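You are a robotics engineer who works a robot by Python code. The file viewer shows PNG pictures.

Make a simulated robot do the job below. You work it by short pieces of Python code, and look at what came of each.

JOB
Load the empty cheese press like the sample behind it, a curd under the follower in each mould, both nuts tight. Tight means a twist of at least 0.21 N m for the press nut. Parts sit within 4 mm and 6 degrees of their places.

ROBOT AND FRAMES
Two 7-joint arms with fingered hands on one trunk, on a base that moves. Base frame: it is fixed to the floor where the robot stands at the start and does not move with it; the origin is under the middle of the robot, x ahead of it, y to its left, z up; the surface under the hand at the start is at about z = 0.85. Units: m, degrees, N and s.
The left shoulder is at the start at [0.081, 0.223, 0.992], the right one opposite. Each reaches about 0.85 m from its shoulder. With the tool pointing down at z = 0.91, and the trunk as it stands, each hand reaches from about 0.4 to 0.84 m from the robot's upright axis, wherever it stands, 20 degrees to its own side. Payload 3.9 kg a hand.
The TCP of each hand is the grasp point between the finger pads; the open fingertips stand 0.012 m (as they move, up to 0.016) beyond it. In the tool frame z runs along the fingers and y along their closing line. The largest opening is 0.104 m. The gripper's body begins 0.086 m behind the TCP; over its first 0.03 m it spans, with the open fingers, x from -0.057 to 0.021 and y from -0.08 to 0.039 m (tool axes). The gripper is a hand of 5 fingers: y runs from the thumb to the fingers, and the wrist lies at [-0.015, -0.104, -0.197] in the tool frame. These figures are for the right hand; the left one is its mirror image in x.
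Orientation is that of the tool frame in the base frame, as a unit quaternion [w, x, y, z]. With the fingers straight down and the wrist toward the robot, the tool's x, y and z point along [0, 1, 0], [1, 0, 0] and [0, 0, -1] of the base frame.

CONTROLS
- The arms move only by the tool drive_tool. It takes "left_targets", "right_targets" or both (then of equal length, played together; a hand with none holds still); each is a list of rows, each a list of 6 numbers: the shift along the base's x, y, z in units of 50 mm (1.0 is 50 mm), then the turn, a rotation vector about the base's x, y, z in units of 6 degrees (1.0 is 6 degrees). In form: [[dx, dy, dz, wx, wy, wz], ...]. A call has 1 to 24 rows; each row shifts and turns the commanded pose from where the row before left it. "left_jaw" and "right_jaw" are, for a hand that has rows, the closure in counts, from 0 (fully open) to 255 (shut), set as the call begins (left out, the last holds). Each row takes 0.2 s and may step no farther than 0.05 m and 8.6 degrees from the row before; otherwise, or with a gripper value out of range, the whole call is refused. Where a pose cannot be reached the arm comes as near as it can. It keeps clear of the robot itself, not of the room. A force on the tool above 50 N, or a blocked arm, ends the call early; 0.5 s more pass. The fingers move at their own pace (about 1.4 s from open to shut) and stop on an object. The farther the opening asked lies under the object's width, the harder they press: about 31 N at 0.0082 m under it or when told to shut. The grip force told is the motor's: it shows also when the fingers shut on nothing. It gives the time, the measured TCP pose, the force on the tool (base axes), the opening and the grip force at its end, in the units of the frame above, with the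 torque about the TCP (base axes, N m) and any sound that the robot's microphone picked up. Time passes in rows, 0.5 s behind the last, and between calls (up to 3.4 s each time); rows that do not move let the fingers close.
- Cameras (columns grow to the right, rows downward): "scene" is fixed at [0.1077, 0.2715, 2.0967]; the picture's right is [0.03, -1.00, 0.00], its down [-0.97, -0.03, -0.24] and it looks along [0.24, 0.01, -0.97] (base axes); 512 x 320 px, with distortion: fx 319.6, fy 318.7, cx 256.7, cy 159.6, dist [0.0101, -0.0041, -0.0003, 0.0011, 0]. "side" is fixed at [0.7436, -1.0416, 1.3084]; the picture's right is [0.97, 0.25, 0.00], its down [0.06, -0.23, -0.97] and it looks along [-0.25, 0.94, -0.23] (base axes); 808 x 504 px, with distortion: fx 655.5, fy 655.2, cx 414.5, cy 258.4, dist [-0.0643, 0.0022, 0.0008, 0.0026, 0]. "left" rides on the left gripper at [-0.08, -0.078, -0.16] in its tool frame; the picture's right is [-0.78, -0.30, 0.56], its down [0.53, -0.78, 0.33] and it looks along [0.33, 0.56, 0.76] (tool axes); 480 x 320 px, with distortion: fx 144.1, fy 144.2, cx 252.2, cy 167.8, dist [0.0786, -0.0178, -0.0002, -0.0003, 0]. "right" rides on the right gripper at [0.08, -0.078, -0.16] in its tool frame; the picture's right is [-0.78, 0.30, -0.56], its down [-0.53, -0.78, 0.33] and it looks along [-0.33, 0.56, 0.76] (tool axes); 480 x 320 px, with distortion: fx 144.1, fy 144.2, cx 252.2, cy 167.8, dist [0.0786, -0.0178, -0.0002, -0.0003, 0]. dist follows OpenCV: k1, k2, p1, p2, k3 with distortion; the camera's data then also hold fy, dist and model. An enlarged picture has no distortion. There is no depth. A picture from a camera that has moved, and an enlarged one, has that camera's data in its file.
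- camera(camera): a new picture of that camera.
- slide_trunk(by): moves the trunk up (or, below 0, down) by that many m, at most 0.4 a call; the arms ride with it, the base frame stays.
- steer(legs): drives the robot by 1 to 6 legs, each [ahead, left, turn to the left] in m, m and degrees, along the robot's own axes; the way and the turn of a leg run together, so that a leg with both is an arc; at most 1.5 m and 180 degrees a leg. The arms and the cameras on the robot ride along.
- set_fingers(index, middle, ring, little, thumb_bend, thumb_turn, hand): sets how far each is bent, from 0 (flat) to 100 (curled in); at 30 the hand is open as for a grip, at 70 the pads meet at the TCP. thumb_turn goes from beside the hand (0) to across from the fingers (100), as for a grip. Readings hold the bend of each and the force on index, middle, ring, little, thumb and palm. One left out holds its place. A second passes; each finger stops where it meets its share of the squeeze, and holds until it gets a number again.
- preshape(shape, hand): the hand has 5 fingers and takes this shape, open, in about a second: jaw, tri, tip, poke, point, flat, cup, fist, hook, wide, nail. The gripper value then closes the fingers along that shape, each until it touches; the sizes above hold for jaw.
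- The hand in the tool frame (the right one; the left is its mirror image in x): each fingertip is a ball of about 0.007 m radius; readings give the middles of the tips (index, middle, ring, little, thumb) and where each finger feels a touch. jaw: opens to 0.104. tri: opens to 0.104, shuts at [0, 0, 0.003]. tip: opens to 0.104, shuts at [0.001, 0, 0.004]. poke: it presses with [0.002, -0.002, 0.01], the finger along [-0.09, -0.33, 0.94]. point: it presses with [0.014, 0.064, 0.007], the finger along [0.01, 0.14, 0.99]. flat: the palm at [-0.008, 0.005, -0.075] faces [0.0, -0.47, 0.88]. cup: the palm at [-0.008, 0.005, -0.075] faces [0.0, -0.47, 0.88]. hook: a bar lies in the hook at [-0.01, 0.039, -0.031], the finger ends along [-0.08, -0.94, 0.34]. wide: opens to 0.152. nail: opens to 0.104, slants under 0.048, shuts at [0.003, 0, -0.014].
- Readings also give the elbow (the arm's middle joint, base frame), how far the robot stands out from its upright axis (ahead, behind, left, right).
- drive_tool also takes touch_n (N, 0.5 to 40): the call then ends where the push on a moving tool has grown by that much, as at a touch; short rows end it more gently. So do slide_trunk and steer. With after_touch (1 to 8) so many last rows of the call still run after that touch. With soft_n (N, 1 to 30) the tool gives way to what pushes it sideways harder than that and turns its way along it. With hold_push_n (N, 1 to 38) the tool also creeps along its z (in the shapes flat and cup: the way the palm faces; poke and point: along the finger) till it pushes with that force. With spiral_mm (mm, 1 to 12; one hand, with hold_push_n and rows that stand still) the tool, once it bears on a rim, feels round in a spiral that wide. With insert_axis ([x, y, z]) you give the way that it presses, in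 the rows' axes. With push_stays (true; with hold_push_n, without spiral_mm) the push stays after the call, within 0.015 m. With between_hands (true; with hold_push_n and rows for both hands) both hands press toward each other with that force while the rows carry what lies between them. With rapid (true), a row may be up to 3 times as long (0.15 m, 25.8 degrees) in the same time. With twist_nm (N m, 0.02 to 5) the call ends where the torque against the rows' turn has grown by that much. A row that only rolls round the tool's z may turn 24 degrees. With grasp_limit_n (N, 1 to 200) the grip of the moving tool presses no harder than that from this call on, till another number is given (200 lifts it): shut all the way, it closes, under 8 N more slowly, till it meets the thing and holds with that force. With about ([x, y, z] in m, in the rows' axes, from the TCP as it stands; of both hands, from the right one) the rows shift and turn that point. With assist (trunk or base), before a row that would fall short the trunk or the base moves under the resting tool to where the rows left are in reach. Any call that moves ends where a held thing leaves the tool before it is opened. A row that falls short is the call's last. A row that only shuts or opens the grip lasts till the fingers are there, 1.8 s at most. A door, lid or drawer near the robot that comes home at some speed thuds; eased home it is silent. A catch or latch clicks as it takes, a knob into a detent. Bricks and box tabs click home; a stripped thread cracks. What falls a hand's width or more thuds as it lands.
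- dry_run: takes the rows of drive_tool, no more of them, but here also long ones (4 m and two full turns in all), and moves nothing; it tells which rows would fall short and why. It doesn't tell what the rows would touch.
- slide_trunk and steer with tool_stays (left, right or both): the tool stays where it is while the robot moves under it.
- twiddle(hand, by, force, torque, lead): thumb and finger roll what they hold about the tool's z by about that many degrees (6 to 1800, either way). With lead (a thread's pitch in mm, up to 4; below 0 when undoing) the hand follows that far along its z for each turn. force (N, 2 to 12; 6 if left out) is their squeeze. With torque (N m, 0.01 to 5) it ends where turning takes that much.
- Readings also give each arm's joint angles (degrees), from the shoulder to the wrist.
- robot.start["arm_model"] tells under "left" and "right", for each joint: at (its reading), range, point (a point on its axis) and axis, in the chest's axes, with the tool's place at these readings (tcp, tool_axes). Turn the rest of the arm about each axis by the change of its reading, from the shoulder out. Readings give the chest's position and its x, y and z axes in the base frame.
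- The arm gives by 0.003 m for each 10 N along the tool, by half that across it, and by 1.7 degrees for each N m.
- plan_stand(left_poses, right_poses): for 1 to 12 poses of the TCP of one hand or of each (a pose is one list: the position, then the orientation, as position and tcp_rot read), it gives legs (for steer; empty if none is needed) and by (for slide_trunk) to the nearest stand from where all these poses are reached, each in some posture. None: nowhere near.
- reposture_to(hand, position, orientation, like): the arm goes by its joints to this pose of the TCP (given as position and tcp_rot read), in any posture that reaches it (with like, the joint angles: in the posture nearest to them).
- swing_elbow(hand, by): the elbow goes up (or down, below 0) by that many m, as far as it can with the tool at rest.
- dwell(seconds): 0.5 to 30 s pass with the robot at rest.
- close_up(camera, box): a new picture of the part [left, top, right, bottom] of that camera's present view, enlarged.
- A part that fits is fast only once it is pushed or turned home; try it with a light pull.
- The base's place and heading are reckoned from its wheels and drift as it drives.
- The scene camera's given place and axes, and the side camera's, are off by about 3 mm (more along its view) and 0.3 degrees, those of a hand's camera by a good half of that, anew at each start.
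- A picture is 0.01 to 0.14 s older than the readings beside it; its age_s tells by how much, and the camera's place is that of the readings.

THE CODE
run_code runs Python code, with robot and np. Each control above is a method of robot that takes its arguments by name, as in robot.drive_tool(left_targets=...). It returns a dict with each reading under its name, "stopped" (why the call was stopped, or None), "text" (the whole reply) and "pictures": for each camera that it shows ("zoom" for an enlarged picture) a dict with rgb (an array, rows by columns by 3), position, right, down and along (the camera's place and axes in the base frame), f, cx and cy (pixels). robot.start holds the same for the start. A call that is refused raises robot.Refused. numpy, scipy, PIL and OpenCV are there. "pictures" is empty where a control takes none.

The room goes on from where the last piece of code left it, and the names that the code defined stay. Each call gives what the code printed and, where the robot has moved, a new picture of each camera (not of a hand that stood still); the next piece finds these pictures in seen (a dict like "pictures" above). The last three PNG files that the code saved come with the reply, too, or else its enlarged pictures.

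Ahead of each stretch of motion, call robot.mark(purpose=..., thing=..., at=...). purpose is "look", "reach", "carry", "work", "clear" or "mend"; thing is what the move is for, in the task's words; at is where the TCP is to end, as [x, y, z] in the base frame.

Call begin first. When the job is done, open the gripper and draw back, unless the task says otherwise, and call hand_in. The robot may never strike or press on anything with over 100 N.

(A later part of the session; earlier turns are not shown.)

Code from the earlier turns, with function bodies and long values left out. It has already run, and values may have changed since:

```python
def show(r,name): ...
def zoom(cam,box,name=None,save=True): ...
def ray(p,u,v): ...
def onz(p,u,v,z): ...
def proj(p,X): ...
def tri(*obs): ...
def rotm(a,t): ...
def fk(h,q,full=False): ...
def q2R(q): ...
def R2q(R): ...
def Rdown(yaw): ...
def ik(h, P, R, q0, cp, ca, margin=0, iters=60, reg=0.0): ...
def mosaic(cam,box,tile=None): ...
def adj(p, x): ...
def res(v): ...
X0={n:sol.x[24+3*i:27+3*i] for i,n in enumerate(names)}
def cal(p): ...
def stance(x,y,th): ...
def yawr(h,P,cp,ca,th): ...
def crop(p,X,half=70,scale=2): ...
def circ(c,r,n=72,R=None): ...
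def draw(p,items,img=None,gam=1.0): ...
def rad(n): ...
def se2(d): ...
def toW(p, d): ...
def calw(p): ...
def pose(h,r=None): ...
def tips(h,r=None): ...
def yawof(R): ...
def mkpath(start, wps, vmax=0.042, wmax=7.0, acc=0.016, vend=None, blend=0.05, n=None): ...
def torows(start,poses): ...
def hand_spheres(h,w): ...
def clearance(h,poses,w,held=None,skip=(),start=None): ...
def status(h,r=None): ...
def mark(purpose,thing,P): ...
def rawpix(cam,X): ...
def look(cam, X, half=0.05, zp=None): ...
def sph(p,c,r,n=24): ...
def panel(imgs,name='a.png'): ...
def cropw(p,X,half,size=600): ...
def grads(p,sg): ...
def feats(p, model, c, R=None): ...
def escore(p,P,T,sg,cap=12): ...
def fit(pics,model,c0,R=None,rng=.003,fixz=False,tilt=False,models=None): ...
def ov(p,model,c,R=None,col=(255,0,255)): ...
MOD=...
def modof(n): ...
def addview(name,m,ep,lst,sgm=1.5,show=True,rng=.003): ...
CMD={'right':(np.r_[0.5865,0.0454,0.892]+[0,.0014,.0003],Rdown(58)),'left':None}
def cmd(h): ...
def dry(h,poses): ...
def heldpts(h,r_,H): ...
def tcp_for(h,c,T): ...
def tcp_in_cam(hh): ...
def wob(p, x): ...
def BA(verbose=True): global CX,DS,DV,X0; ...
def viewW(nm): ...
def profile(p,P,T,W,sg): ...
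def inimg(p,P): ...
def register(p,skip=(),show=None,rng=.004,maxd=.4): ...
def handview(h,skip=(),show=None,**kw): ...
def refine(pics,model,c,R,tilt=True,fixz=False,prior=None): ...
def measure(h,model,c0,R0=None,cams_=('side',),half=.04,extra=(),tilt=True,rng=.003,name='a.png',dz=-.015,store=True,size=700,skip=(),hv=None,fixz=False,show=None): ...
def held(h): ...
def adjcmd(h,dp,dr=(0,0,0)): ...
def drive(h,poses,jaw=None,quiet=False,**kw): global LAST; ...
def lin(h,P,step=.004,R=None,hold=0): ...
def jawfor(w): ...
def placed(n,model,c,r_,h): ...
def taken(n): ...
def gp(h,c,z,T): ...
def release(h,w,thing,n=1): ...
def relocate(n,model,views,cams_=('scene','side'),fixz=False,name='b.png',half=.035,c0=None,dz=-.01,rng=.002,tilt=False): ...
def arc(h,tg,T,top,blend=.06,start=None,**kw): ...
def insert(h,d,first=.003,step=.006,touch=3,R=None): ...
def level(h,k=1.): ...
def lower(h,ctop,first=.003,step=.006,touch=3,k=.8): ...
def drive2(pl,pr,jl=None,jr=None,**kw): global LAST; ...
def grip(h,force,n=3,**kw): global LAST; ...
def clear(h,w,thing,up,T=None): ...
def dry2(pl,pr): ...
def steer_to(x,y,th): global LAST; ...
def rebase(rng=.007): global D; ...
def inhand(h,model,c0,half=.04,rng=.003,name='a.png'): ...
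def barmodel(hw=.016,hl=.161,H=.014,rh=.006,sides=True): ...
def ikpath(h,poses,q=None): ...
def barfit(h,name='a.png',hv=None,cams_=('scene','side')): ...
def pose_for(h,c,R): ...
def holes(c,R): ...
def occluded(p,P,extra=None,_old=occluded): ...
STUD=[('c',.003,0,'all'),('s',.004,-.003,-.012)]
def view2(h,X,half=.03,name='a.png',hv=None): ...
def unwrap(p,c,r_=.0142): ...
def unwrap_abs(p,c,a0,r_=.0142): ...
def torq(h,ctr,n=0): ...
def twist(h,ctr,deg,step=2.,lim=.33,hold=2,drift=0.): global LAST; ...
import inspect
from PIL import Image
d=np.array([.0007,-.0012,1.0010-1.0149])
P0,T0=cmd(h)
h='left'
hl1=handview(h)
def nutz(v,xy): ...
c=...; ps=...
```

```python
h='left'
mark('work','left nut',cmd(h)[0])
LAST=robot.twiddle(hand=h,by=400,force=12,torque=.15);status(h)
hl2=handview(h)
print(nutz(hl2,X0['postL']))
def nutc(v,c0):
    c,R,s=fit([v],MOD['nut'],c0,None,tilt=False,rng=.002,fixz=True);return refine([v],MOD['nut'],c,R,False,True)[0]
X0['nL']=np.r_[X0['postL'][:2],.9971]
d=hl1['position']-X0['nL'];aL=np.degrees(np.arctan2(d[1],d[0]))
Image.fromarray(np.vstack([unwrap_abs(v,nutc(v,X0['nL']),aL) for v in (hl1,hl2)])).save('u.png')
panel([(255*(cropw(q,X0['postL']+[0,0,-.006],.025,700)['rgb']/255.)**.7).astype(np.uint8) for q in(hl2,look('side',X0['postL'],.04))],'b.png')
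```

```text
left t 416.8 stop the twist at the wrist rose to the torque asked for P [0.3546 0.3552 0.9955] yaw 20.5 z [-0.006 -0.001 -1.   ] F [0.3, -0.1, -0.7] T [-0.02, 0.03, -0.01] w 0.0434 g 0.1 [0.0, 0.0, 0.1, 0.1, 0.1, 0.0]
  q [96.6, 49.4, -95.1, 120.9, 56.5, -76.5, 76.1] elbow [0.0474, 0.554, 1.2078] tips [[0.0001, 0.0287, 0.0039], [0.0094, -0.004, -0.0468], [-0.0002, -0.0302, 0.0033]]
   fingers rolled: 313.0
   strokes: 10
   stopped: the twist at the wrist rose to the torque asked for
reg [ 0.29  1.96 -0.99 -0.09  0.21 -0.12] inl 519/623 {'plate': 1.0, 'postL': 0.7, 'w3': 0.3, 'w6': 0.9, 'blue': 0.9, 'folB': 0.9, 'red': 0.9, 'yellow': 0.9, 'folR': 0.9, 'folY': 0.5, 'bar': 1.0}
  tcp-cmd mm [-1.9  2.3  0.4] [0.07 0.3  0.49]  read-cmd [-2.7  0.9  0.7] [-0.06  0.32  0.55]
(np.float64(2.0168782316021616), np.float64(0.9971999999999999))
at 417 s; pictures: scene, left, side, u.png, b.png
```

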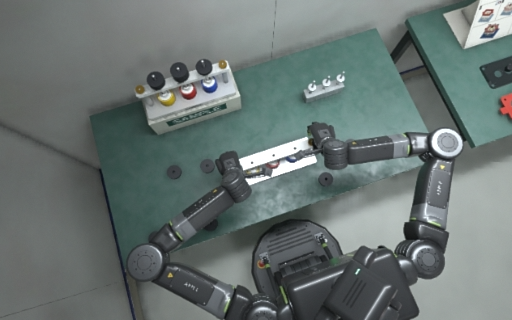

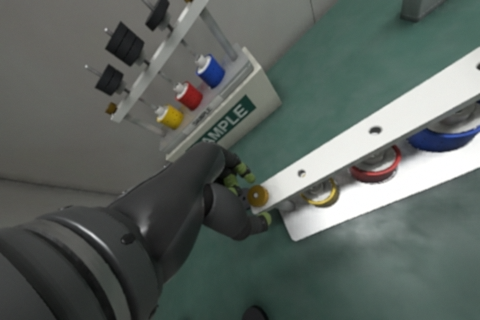

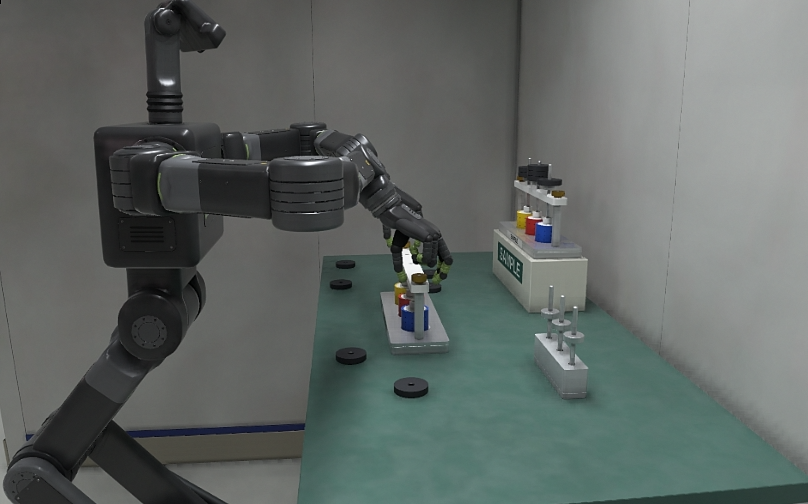

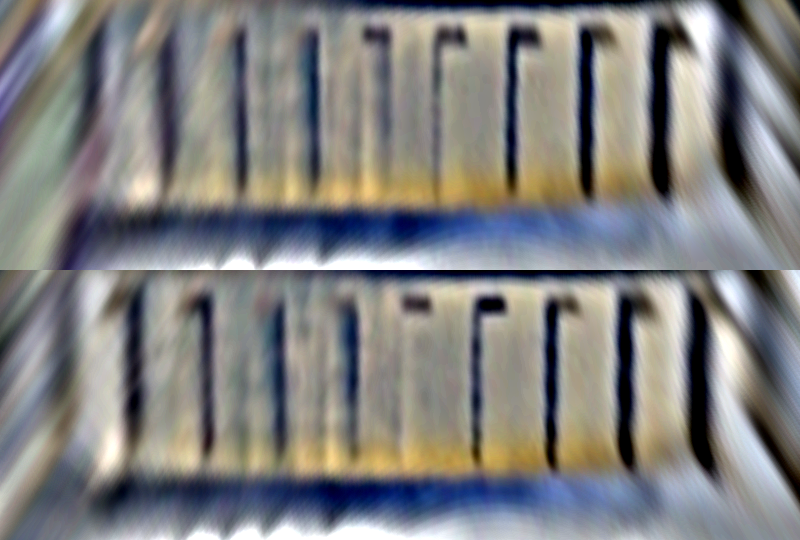

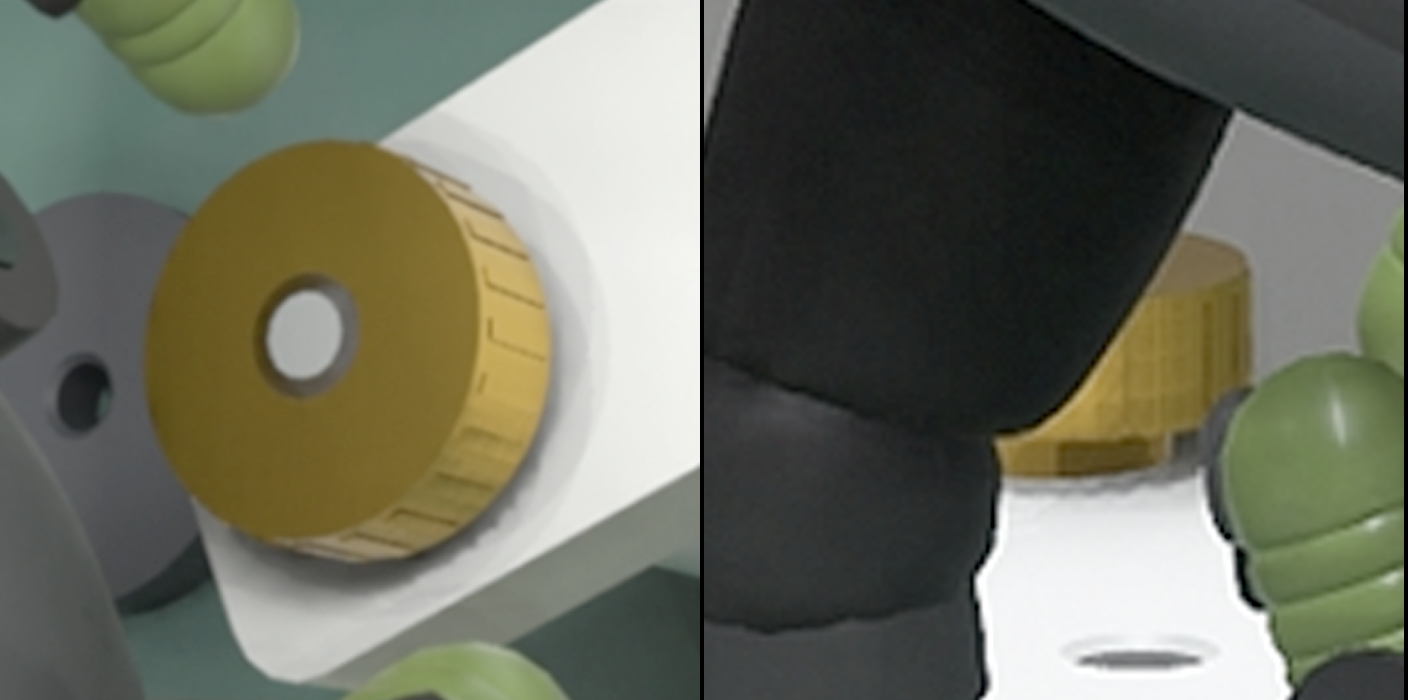

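```python
h='left'
Pt,Tt=hl2['tcp'];CMD[h]=(Pt.copy(),Tt.copy())
T=Rdown(32);tg=X0['nL']-T@np.array([0,-.001,-.0019])
mark('work','left nut',tg)
LAST=robot.preshape(shape='tri',hand=h)
pp=mkpath(cmd(h),[(tg,T)],n=3)
drive(h,pp+[pp[-1]],jaw=jawfor(.036))
hl3=handview(h);Pt,Tt=hl3['tcp'];print('nut in tool',(Tt.T@(X0['nL']-Pt)*1000).round(1))
view2(h,X0['nL']+[0,0,-.005],hv=hl3)
```

```text
left t 419.1 stop None P [0.3546 0.3521 0.9952] yaw 32.2 z [ 0.001 -0.003 -1.   ] F [0.8, 0.5, 0.5] T [0.01, 0.0, 0.0] w 0.0432 g 2.4 [0.1, 0.0, 0.0, 0.0, 0.1, 0.0]
  q [96.0, 45.5, -94.6, 120.6, 54.9, -85.3, 88.7] elbow [0.0658, 0.5428, 1.2083] tips [[-0.0088, 0.0269, 0.0043], [0.0093, 0.0279, 0.0037], [0.0, -0.03, 0.0033]]
   left joints allow a turn about the tool's z of: [230.0, -100.0]
  err mm [-1.1 -2.6  0. ]
reg [ 0.5   0.84  0.08 -0.03  0.03  0.08] inl 407/461 {'plate': 1.0, 'postL': 0.8, 'w3': 0.9, 'w6': 0.9, 'red': 1.0, 'yellow': 1.0, 'folR': 1.0, 'folY': 0.5, 'bar': 0.9}
  tcp-cmd mm [ 0.  -1.   0.2] [-0.01 -0.15  0.15]  read-cmd [-1.1 -2.6  0. ] [-0.16 -0.05  0.19]
nut in tool [ 0.9 -0.5 -1.7]
at 419 s; pictures: scene, left, side, a.png
```

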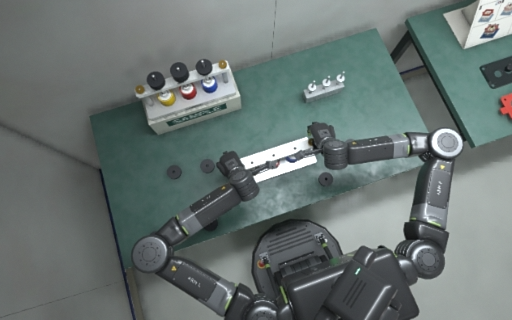

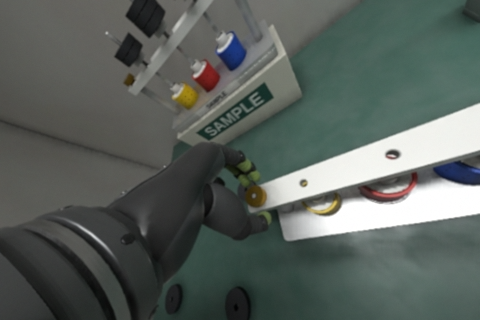

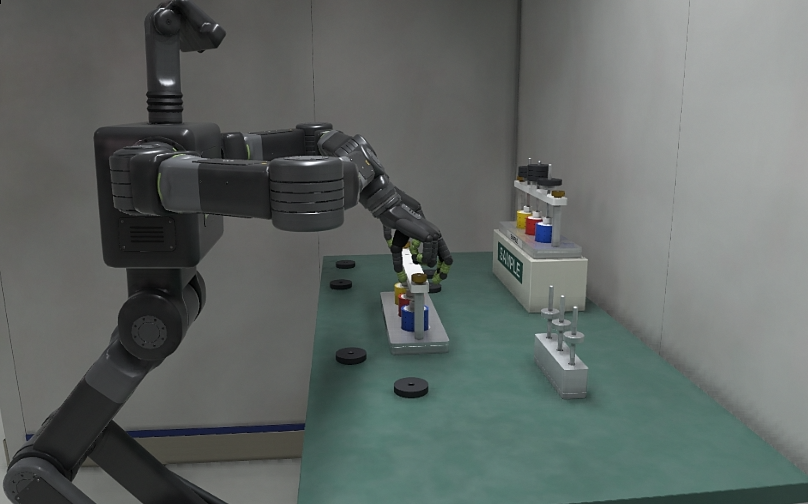

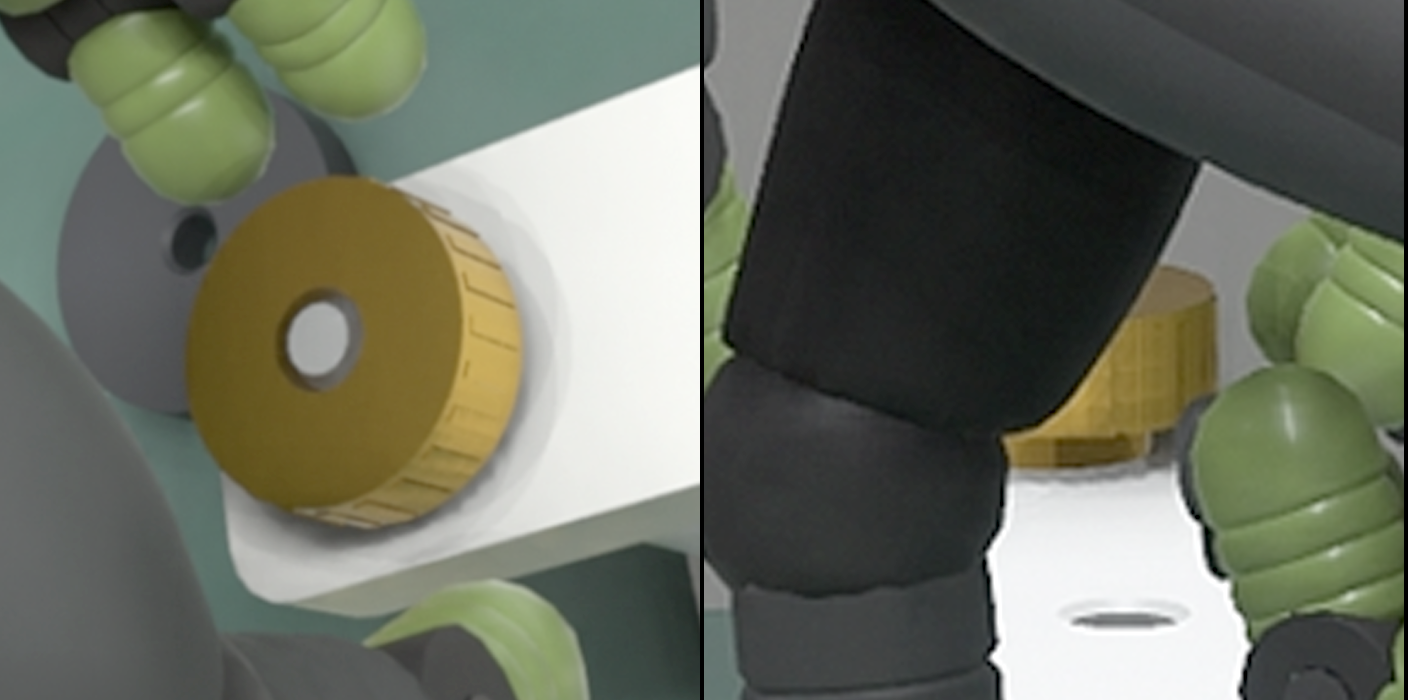

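```python
h='left';ctrL=X0['nL']-(hl3['tcp'][0]-cmd(h)[0])*[1,1,0]
grip(h,19,n=3)
def tq(h,ctr,n=3):
    global LAST
    o=[]
    for i in range(n+1):
        if i:LAST=robot.dwell(seconds=.5)
        P=cmd(h)[0];o.append((np.array(LAST[h+'_ft_torque'])+np.cross(P-ctr,LAST[h+'_contact_force']))[2])
    print('  twist readings',np.round(o,3),'mean %.3f'%np.mean(o),'F',LAST.get(h+'_mean force'),'fingers',LAST[h+'_finger forces'],[LAST[h+'_fingertips'][i] for i in(0,1,4)])
    return np.mean(o)
torq(h,ctrL)
twist(h,ctrL,10,step=2.5,lim=.3,hold=1)
tq(h,ctrL,2)
hl4=handview(h)
Image.fromarray(np.vstack([unwrap_abs(v,nutc(v,X0['nL']),aL) for v in (hl3,hl4)])).save('u.png')
view2(h,X0['nL']+[0,0,-.005],hv=hl4)
```

```text
left t 421.1 stop None P [0.3547 0.3516 0.995 ] yaw 32.0 z [-0.    -0.004 -1.   ] F [0.6, -1.7, -0.5] T [0.02, -0.02, 0.0] w 0.0204 g 19.1 [8.1, 8.7, 0.0, 0.0, 16.7, 0.0]
  q [96.0, 45.4, -94.6, 120.7, 54.9, -85.2, 88.7] elbow [0.0658, 0.5428, 1.2083] tips [[-0.0093, 0.0147, 0.0038], [0.0099, 0.0181, 0.003], [-0.001, -0.0169, 0.0017]]
   left_mean force: [0.24, -0.32, -0.05]
   left_touch: [[-0.0056, 0.0124, 0.0036], [0.007, 0.0141, 0.0026], -, -, [-0.0004, -0.0131, 0.0022]]
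   right_mean force: [-0.11, 0.08, -0.05]
   left joints allow a turn about the tool's z of: [230.0, -100.0]
twist about the nut 0.001
left t 422.4 stop None P [0.3548 0.353  0.9956] yaw 22.2 z [-0.006 -0.001 -1.   ] F [-0.8, -0.5, -0.3] T [0.02, 0.0, 0.12] w 0.0195 g 18.7 [8.0, 8.7, 0.0, 0.1, 15.9, 0.0]
  q [96.0, 48.6, -95.1, 120.9, 55.7, -77.8, 78.4] elbow [0.0516, 0.5521, 1.2093] tips [[-0.0081, 0.0165, 0.0041], [0.0082, 0.0173, 0.0026], [-0.0021, -0.0177, 0.0027]]
   left_touch: [[-0.0072, 0.0117, 0.0042], [0.0073, 0.013, 0.0034], -, -, [-0.0014, -0.0131, 0.0016]]
   left joints allow a turn about the tool's z of: [220.0, -110.0]
twist about the nut 0.118
  twist readings [0.119 0.111 0.101] mean 0.110 F [0.51, 0.06, 0.32] fingers [9.1, 9.6, 0.1, 0.0, 16.7, 0.0] [[-0.0081, 0.0165, 0.0041], [0.0082, 0.0173, 0.0026], [-0.0018, -0.0169, 0.0019]]
reg [ 0.73  0.84 -0.18 -0.03  0.07 -0.  ] inl 483/566 {'plate': 1.0, 'postL': 0.6, 'w3': 0.3, 'w6': 0.9, 'blue': 0.9, 'folB': 0.9, 'red': 1.0, 'yellow': 1.0, 'folR': 0.9, 'folY': 0.5, 'bar': 0.9}
  tcp-cmd mm [ 0.2 -0.3  0.2] [0.03 0.14 0.24]  read-cmd [-0.8 -1.7  0.3] [-0.16  0.38  0.26]
at 423 s; pictures: scene, left, side, u.png, a.png
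```

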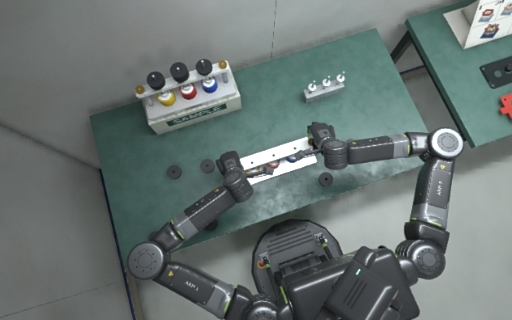

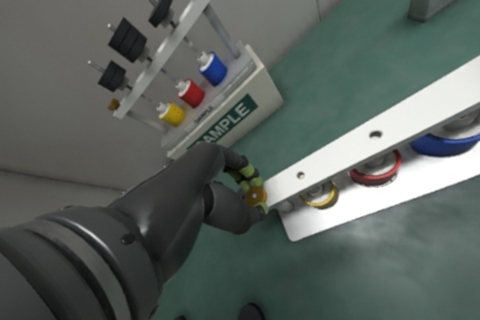

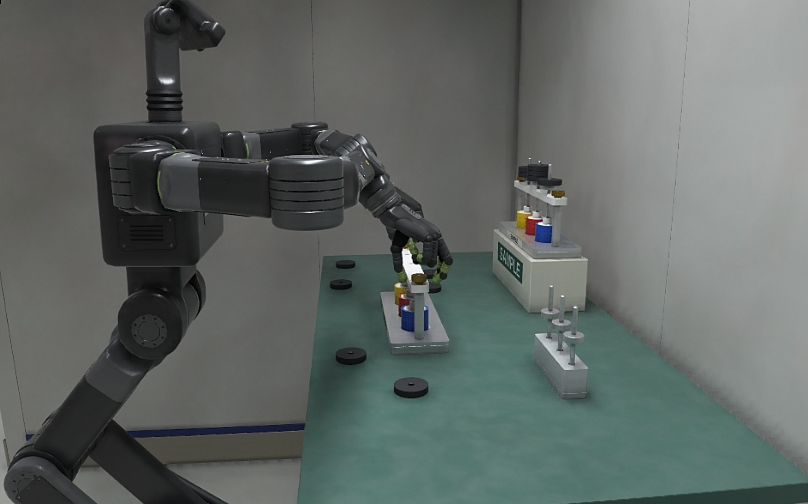

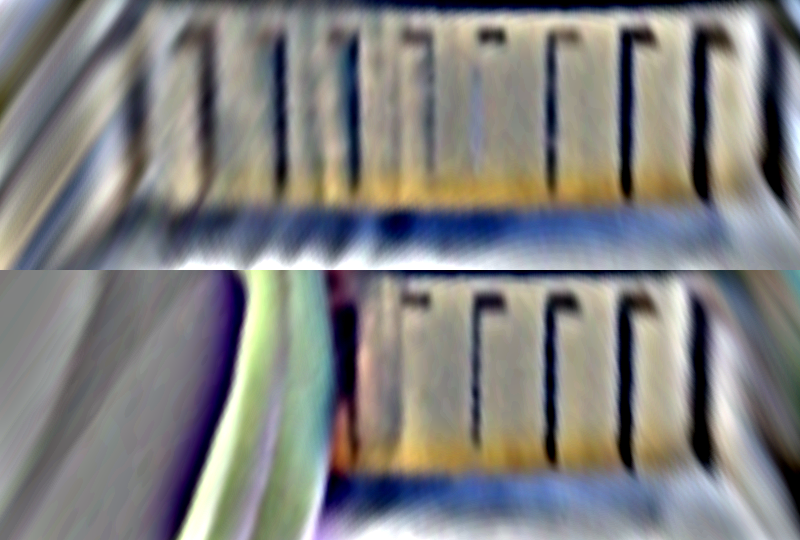

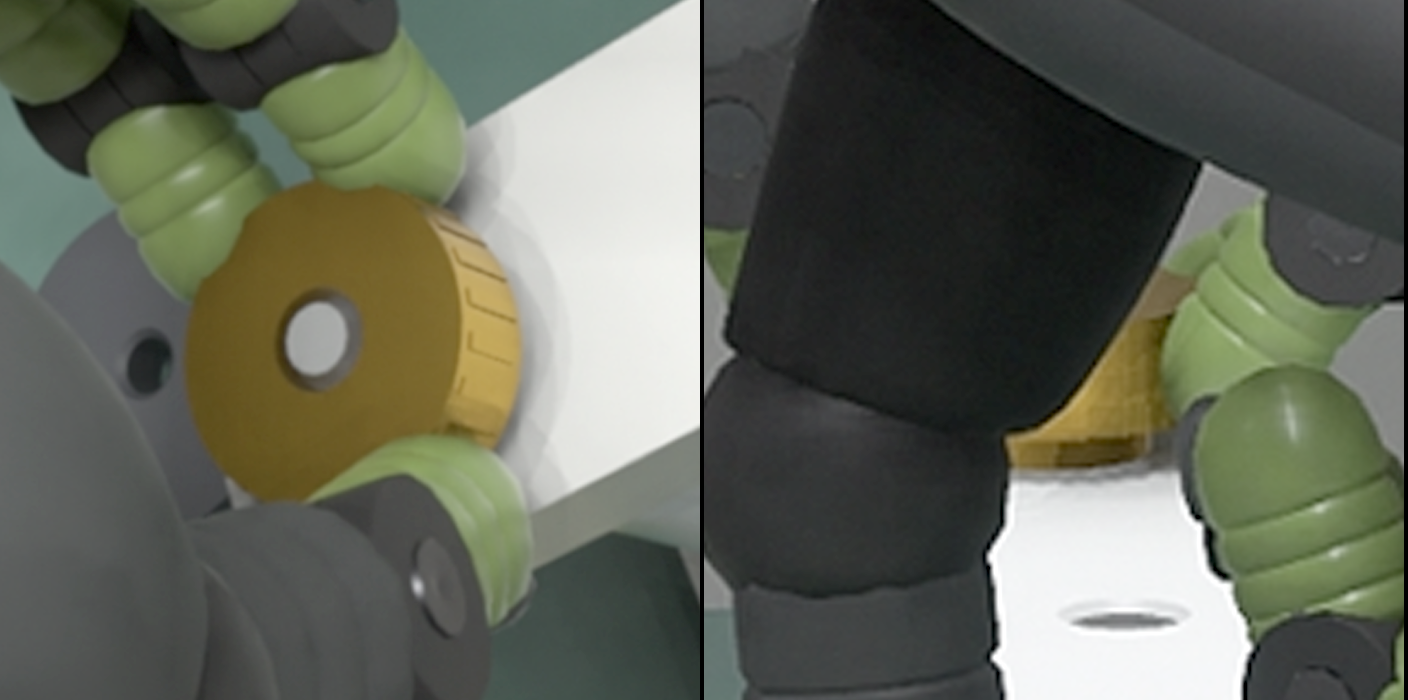

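```python
twist(h,ctrL,12,step=3,lim=.2,hold=1)
tq(h,ctrL,2)
hl5=handview(h)
Image.fromarray(np.vstack([unwrap_abs(v,nutc(v,X0['nL']),aL) for v in (hl4,hl5)])).save('u.png')
view2(h,X0['nL']+[0,0,-.005],hv=hl5)
```

```text
left t 424.6 stop None P [0.3547 0.3542 0.995 ] yaw 10.3 z [-0.006 -0.001 -1.   ] F [-2.6, 1.3, 0.8] T [0.02, 0.02, 0.26] w 0.0197 g 19.2 [9.1, 10.8, 0.0, 0.0, 19.8, 0.0]
  q [95.4, 51.9, -94.5, 120.1, 58.7, -69.1, 64.2] elbow [0.0344, 0.5594, 1.2059] tips [[-0.0081, 0.0165, 0.0041], [0.0089, 0.0161, 0.0034], [-0.0017, -0.0177, 0.002]]
   left_touch: [[-0.0072, 0.0122, 0.0042], [0.0067, 0.0132, 0.0033], -, -, [-0.0015, -0.0131, 0.0024]]
   left joints allow a turn about the tool's z of: [210.0, -120.0]
twist about the nut 0.258
  twist readings [0.259 0.238 0.249] mean 0.249 F [-2.69, 0.8, -0.26] fingers [8.9, 10.8, 0.1, 0.0, 19.7, 0.1] [[-0.0081, 0.0165, 0.0041], [0.0089, 0.0161, 0.0034], [-0.0011, -0.0177, 0.0028]]
reg [ 0.41  0.39 -0.36 -0.02  0.17  0.  ] inl 583/692 {'plate': 0.9, 'postL': 0.7, 'postR': 0.8, 'w3': 0.3, 'blue': 1.0, 'folB': 0.9, 'red': 1.0, 'yellow': 1.0, 'folR': 0.8, 'folY': 0.4, 'bar': 0.9}
  tcp-cmd mm [0.8 0.2 0.4] [0.06 0.17 0.3 ]  read-cmd [-0.5 -0.3 -0.2] [-0.1   0.23  0.32]
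at 426 s; pictures: scene, left, side, u.png, a.png
```

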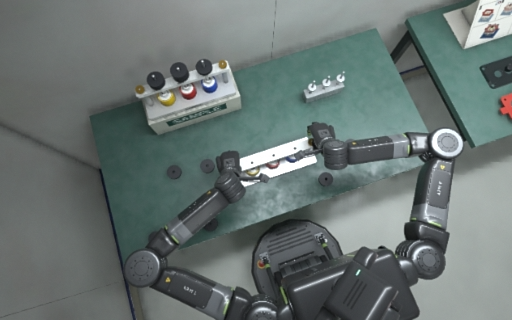

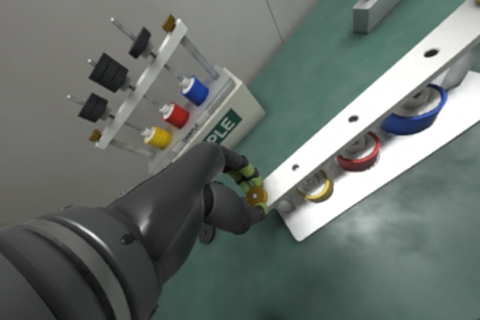

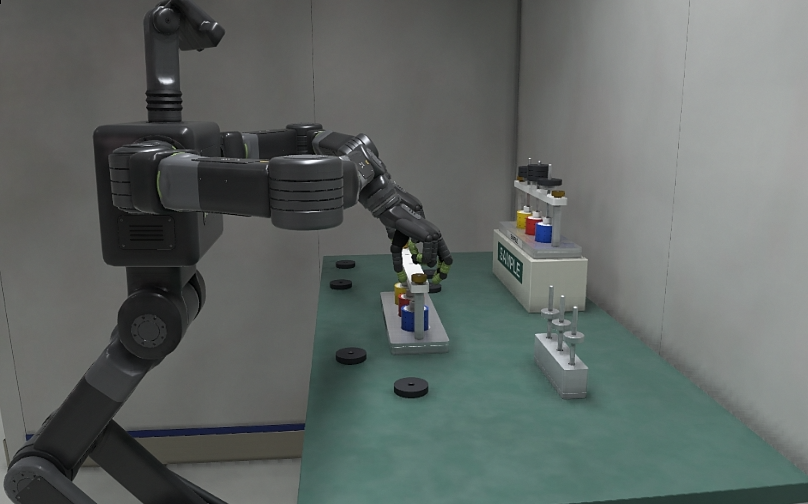

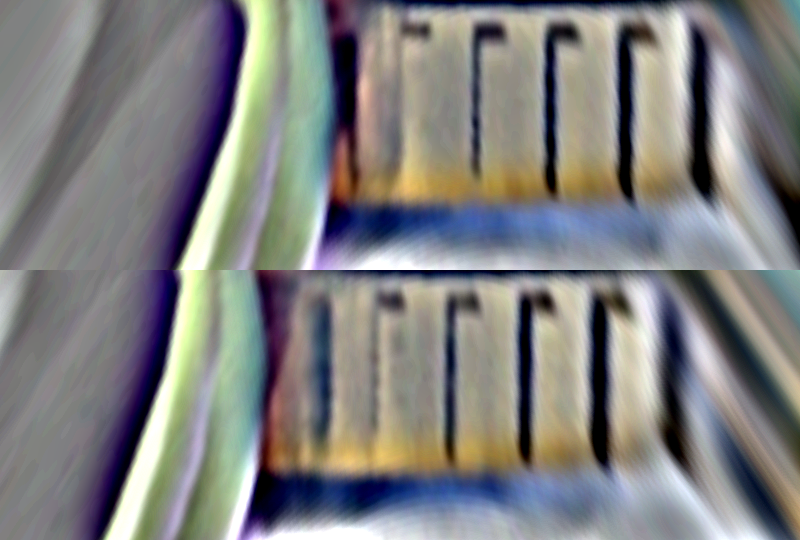

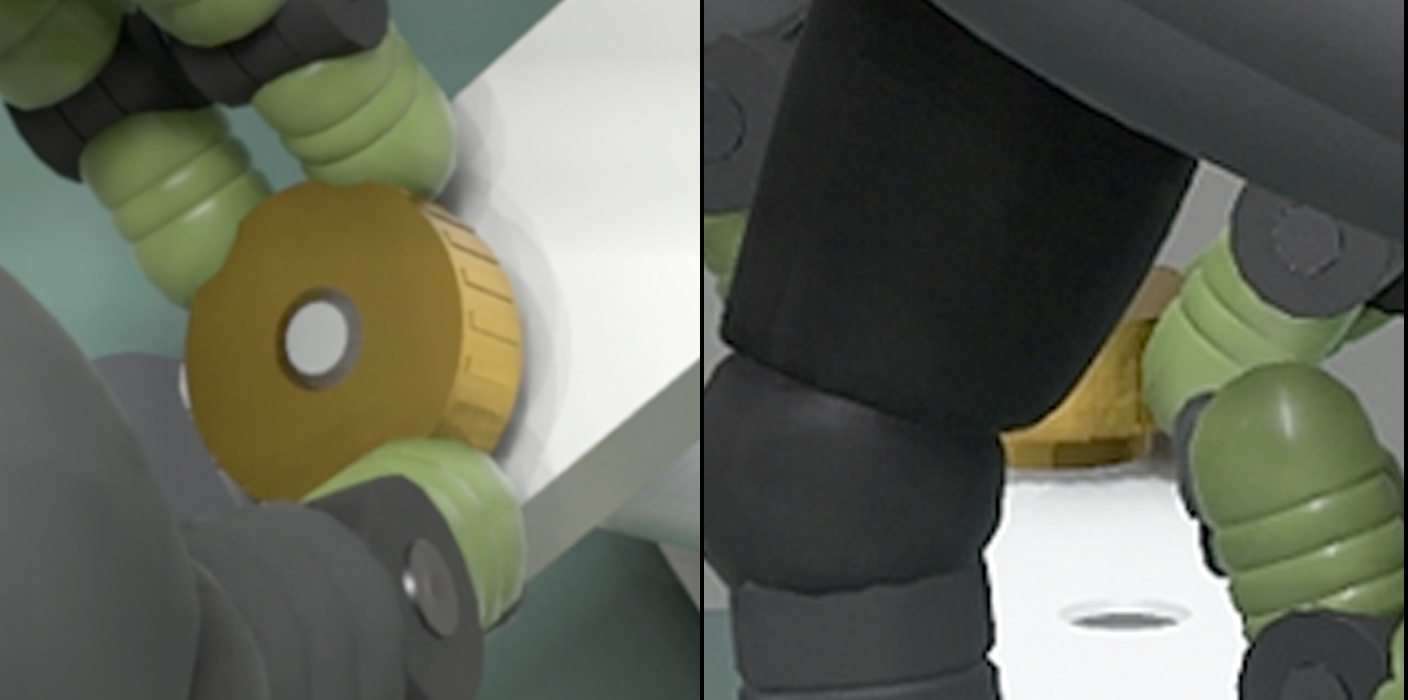

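```python
twist(h,ctrL,5,step=2.5,lim=.08,hold=1)
tq(h,ctrL,2)
hl6=handview(h)
Image.fromarray(np.vstack([unwrap_abs(v,nutc(v,X0['nL']),aL) for v in (hl4,hl5,hl6)])).save('u.png')
view2(h,X0['nL']+[0,0,-.005],hv=hl6)
```

```text
left t 426.3 stop None P [0.3551 0.3545 0.9948] yaw 5.4 z [-0.004 -0.004 -1.   ] F [-2.6, 1.1, 0.2] T [-0.02, -0.02, 0.27] w 0.0197 g 19.0 [8.5, 12.2, 0.1, 0.1, 20.3, 0.0]
  q [95.1, 53.2, -94.2, 119.5, 60.7, -65.6, 57.9] elbow [0.0273, 0.5612, 1.2075] tips [[-0.0081, 0.0165, 0.0041], [0.0089, 0.0161, 0.0034], [-0.0006, -0.019, 0.003]]
   left_touch: [[-0.0082, 0.0105, 0.0044], [0.0062, 0.0121, 0.0028], -, -, [0.0001, -0.0143, 0.002]]
   left joints allow a turn about the tool's z of: [210.0, -130.0]
twist about the nut 0.269
  twist readings [0.268 0.136 0.096] mean 0.167 F [-1.16, -4.65, 0.02] fingers [7.4, 9.3, 0.0, 0.0, 17.1, 0.0] [[-0.0092, 0.0133, 0.0037], [0.0076, 0.0174, 0.0041], [0.002, -0.0183, 0.002]]
reg [ 0.07  0.2  -1.81  0.11  0.27 -0.  ] inl 613/721 {'plate': 0.9, 'postL': 0.6, 'postR': 0.8, 'blue': 1.0, 'folB': 0.8, 'red': 1.0, 'yellow': 1.0, 'folR': 0.8, 'folY': 0.5, 'bar': 0.9}
  tcp-cmd mm [ 1.2 -3.   0.4] [-0.17 -0.02 -0.09]  read-cmd [ 0.3 -4.3  0.2] [-0.33  0.15 -0.04]
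at 427 s; pictures: scene, left, side, u.png, a.png
```

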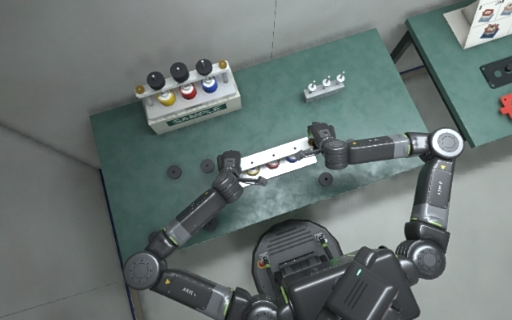

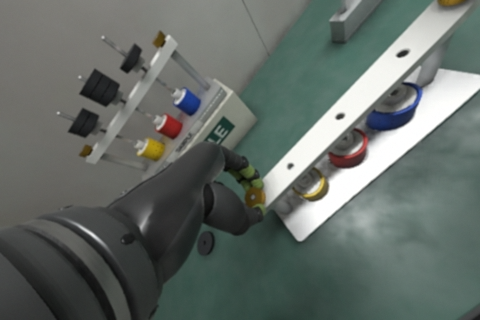

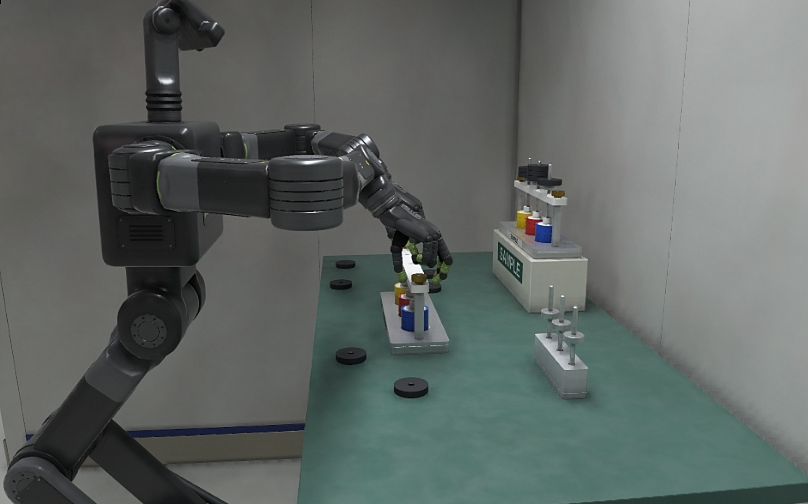

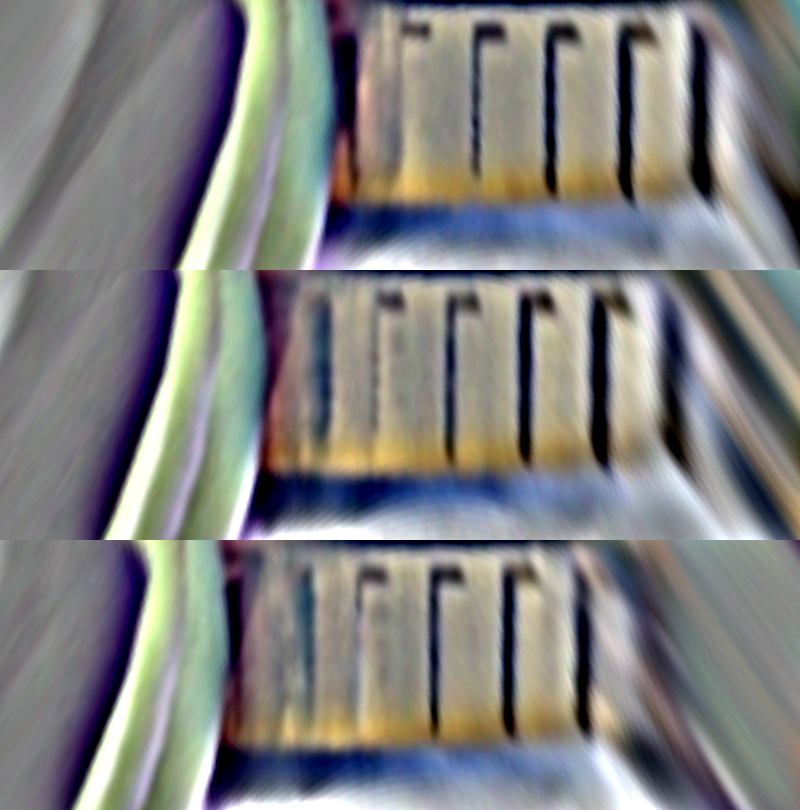

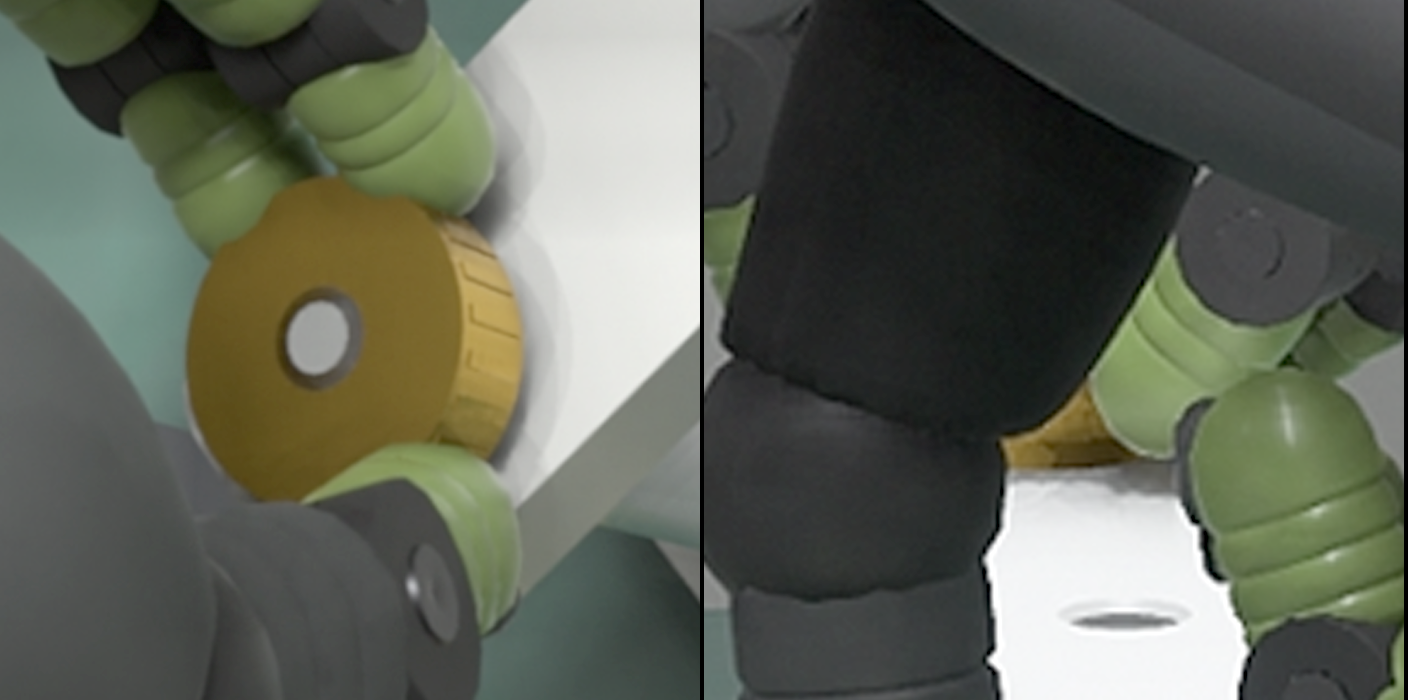

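```python
placed('nutL',MOD['nut'],X0['nL'],.0142,.014)
print({k:v.round(4) for k,v in X0.items()})
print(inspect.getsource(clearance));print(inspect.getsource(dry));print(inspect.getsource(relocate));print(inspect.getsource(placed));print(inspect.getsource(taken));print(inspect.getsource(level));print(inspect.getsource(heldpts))
print(MOD['pl'],MOD['w'],sep='\n')
h='left'
for yaw in (30,20,10):
    T=Rdown(yaw);pp=arc(h,gp(h,X0['w4'],.8645,T),T,1.04);print(yaw,len(pp));dry(h,pp);print(clearance(h,pp[2:],.0375,skip=('w4',)))
h='right'
for yaw in (20,10,0):
    T=Rdown(yaw);pp=arc(h,gp(h,X0['pl3'],.9505,T),T,1.04);print(yaw,len(pp));dry(h,pp);print(clearance(h,pp[2:],.025,skip=('fl3',)))
```

```text
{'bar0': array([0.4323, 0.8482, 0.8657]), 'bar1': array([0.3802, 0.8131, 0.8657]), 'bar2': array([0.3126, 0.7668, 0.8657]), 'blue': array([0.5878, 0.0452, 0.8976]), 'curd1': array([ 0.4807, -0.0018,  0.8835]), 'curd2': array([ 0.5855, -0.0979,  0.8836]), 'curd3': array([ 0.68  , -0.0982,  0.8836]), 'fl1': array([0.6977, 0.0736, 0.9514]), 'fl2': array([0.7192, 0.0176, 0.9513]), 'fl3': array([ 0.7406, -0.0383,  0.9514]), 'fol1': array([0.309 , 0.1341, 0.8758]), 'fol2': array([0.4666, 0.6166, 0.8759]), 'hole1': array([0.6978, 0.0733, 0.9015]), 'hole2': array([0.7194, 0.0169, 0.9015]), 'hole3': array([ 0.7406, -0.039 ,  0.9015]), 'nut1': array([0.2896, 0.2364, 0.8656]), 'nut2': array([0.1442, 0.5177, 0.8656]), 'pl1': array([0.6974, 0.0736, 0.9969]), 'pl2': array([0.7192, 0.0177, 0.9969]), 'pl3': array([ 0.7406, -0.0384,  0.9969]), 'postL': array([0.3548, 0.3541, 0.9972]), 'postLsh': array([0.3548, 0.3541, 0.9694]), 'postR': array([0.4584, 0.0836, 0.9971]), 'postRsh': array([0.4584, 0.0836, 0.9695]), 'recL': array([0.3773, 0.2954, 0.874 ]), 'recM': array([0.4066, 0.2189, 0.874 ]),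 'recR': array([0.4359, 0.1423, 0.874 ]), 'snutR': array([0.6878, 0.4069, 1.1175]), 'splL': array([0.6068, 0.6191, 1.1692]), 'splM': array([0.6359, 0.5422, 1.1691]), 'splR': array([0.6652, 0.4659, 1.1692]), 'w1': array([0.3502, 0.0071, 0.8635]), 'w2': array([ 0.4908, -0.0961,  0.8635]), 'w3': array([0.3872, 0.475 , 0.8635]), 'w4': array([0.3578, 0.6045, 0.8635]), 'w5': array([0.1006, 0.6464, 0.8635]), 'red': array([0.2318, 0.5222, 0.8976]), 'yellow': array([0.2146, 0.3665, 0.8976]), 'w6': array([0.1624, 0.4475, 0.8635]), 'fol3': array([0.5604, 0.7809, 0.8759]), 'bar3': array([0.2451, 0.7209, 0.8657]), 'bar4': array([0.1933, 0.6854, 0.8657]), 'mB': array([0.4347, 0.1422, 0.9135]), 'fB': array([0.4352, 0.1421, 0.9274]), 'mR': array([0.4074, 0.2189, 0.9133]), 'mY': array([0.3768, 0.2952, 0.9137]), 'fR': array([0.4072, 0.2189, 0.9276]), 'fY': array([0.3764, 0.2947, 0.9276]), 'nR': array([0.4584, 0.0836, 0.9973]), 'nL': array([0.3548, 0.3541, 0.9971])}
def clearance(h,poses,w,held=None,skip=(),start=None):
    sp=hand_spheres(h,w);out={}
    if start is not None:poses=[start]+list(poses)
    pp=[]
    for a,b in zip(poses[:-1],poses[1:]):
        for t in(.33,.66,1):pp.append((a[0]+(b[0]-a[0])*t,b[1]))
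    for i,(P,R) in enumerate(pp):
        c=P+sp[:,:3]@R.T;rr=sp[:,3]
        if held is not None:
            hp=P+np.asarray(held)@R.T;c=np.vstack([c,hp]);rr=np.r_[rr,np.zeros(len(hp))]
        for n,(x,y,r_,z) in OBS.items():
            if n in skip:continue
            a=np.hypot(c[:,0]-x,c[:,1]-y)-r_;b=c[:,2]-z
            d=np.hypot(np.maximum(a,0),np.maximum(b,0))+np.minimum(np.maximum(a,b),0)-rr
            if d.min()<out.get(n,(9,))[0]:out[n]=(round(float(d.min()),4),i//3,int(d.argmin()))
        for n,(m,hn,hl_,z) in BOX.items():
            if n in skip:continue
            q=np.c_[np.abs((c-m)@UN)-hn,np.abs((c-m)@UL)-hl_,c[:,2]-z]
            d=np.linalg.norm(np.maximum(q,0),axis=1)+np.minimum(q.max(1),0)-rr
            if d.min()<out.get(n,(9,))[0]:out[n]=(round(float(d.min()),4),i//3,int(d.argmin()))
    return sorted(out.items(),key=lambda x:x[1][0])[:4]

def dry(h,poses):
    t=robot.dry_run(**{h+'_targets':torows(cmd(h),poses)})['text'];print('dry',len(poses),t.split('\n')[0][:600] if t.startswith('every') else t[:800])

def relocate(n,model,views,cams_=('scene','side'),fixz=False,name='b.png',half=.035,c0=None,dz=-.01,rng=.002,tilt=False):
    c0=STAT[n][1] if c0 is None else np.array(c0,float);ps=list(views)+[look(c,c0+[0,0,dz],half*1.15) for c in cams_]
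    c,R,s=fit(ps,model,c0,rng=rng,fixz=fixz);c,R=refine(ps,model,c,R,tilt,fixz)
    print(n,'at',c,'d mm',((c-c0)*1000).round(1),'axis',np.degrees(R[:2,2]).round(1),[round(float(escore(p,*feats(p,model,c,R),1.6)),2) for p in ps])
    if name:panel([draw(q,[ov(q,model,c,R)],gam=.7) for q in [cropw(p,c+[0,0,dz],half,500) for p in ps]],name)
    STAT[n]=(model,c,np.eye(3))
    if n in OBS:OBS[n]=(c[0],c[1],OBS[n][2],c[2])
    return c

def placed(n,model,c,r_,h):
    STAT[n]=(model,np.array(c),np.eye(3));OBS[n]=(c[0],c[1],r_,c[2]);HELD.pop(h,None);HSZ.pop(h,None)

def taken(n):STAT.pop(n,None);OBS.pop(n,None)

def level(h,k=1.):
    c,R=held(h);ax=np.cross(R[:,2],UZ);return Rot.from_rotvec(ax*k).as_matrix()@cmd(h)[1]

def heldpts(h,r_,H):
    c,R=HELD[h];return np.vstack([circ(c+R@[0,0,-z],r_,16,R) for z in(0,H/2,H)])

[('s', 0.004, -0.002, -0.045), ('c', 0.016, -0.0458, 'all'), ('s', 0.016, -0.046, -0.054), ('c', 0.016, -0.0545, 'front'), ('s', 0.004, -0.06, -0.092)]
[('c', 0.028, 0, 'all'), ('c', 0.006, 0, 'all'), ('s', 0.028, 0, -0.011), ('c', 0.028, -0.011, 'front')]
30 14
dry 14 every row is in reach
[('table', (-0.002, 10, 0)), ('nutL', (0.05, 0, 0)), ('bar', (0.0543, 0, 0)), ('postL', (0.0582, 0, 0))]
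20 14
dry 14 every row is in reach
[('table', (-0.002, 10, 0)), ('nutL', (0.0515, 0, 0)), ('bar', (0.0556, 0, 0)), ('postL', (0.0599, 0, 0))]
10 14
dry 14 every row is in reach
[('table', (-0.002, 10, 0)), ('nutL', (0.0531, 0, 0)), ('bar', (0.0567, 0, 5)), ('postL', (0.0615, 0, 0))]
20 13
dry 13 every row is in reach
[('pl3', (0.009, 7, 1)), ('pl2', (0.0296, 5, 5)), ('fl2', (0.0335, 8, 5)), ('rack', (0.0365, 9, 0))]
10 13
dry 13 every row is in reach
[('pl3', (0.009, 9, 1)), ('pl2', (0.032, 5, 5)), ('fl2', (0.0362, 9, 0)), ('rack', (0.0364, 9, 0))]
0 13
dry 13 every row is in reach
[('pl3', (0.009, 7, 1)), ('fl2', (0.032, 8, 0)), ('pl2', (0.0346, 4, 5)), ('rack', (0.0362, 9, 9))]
at 427 s; pictures: scene, side
```

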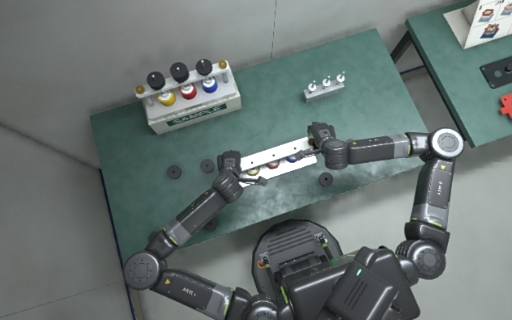

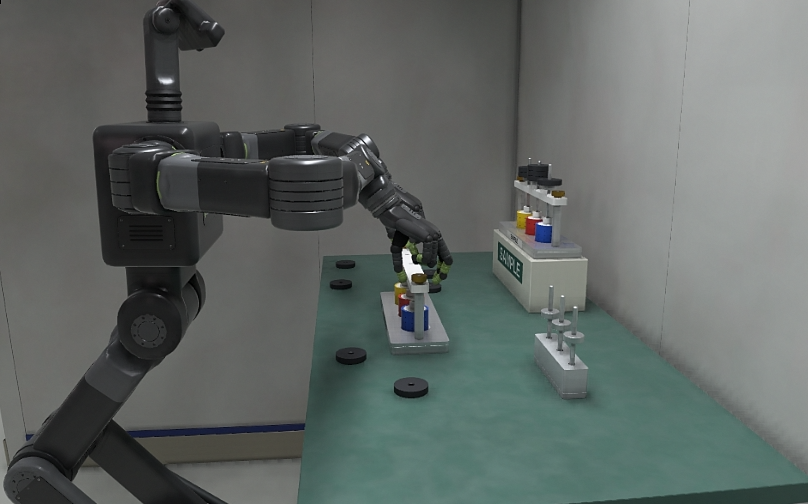

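```python
h='left'
release(h,.046,'left nut',n=1)
T=Rdown(20);tg=gp(h,X0['w4'],.8665,T);P,T0=cmd(h)
pp=mkpath((P,T0),[(P+[0,0,.035],T0),(np.r_[tg[:2],.96]+[0,-.03,0],T),(tg+[0,0,.03],T),(tg,T)],blend=.06)
print(clearance(h,pp,.0375,skip=('w4','table'),start=(P,T0)))
mark('reach','weight',tg);drive(h,pp,jaw=jawfor(.076))
h='right';T=Rdown(15);tg=gp(h,X0['pl3'],.9508,T)
pp=arc(h,tg,T,1.045)
mark('reach','plunger',tg);drive(h,pp,jaw=jawfor(.05))
hv=handview(h);c=relocate('pl3',MOD['pl'],[hv],dz=-.045,half=.06,tilt=True,name='a.png')
Pt,Tt=hv['tcp'];print('flange in tool',(Tt.T@(c+[0,0,-.0458]-Pt)*1000).round(1))
```

```text
opened 0.0466 [0.0, 0.0, 0.0, 0.1, 0.0, 0.1] [-0.1, -0.7, 0.5] []
[('bar', (0.0112, 0, 5)), ('nutL', (0.0147, 0, 0)), ('postL', (0.0245, 0, 1)), ('postLsh', (0.0288, 0, 0))]
left t 433.4 stop None P [0.3597 0.604  0.8658] yaw 20.0 z [-0.003  0.002 -1.   ] F [0.2, 0.5, 0.4] T [0.03, -0.01, -0.02] w 0.0733 g 0.0 [0.0, 0.0, 0.0, 0.0, 0.0, 0.0]
  q [80.7, 62.4, -97.9, 85.0, 65.1, -39.5, 34.8] elbow [-0.028, 0.5732, 1.1597] tips [[-0.0089, 0.0449, 0.0042], [0.0095, 0.0447, 0.0044], [0.0003, -0.0462, 0.0031]]
   left joints allow a turn about the tool's z of: [80.0, -140.0]
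  err mm [ 1.  -0.8 -0.7]
right t 437.3 stop None P [ 0.742  -0.0392  0.9503] yaw 14.5 z [ 0.009 -0.005 -1.   ] F [0.1, -0.5, 0.0] T [-0.01, -0.02, -0.08] w 0.0489 g 0.1 [0.0, 0.0, 0.1, 0.1, 0.0, 0.0]
  q [85.0, 39.6, -85.8, 57.0, 67.5, -53.6, 30.2] elbow [0.3905, -0.2545, 1.1615] tips [[0.0094, 0.0323, 0.0035], [-0.0087, 0.0317, 0.004], [0.0001, -0.0334, 0.0026]]
   right joints allow a turn about the tool's z of: [70.0, -40.0]
  err mm [ 0.5 -1.1 -0.5]
reg [-1.04  0.08 -0.45  0.01  0.04  0.16] inl 271/431 {'pl1': 0.6, 'pl2': 0.6, 'pl3': 0.6}
  tcp-cmd mm [-0.3 -2.4 -0.2] [-0.17 -0.61 -0.39]  read-cmd [ 0.5 -1.1 -0.5] [-0.26 -0.52 -0.53]
pl3 at [ 0.7409 -0.0385  0.9969] d mm [ 0.4 -0.1 -0. ] axis [ 0.3 -0.1] [1.46, 0.78, 1.23]
flange in tool [ 2.   0.2 -0.5]
at 437 s; pictures: scene, right, left, side, a.png
```

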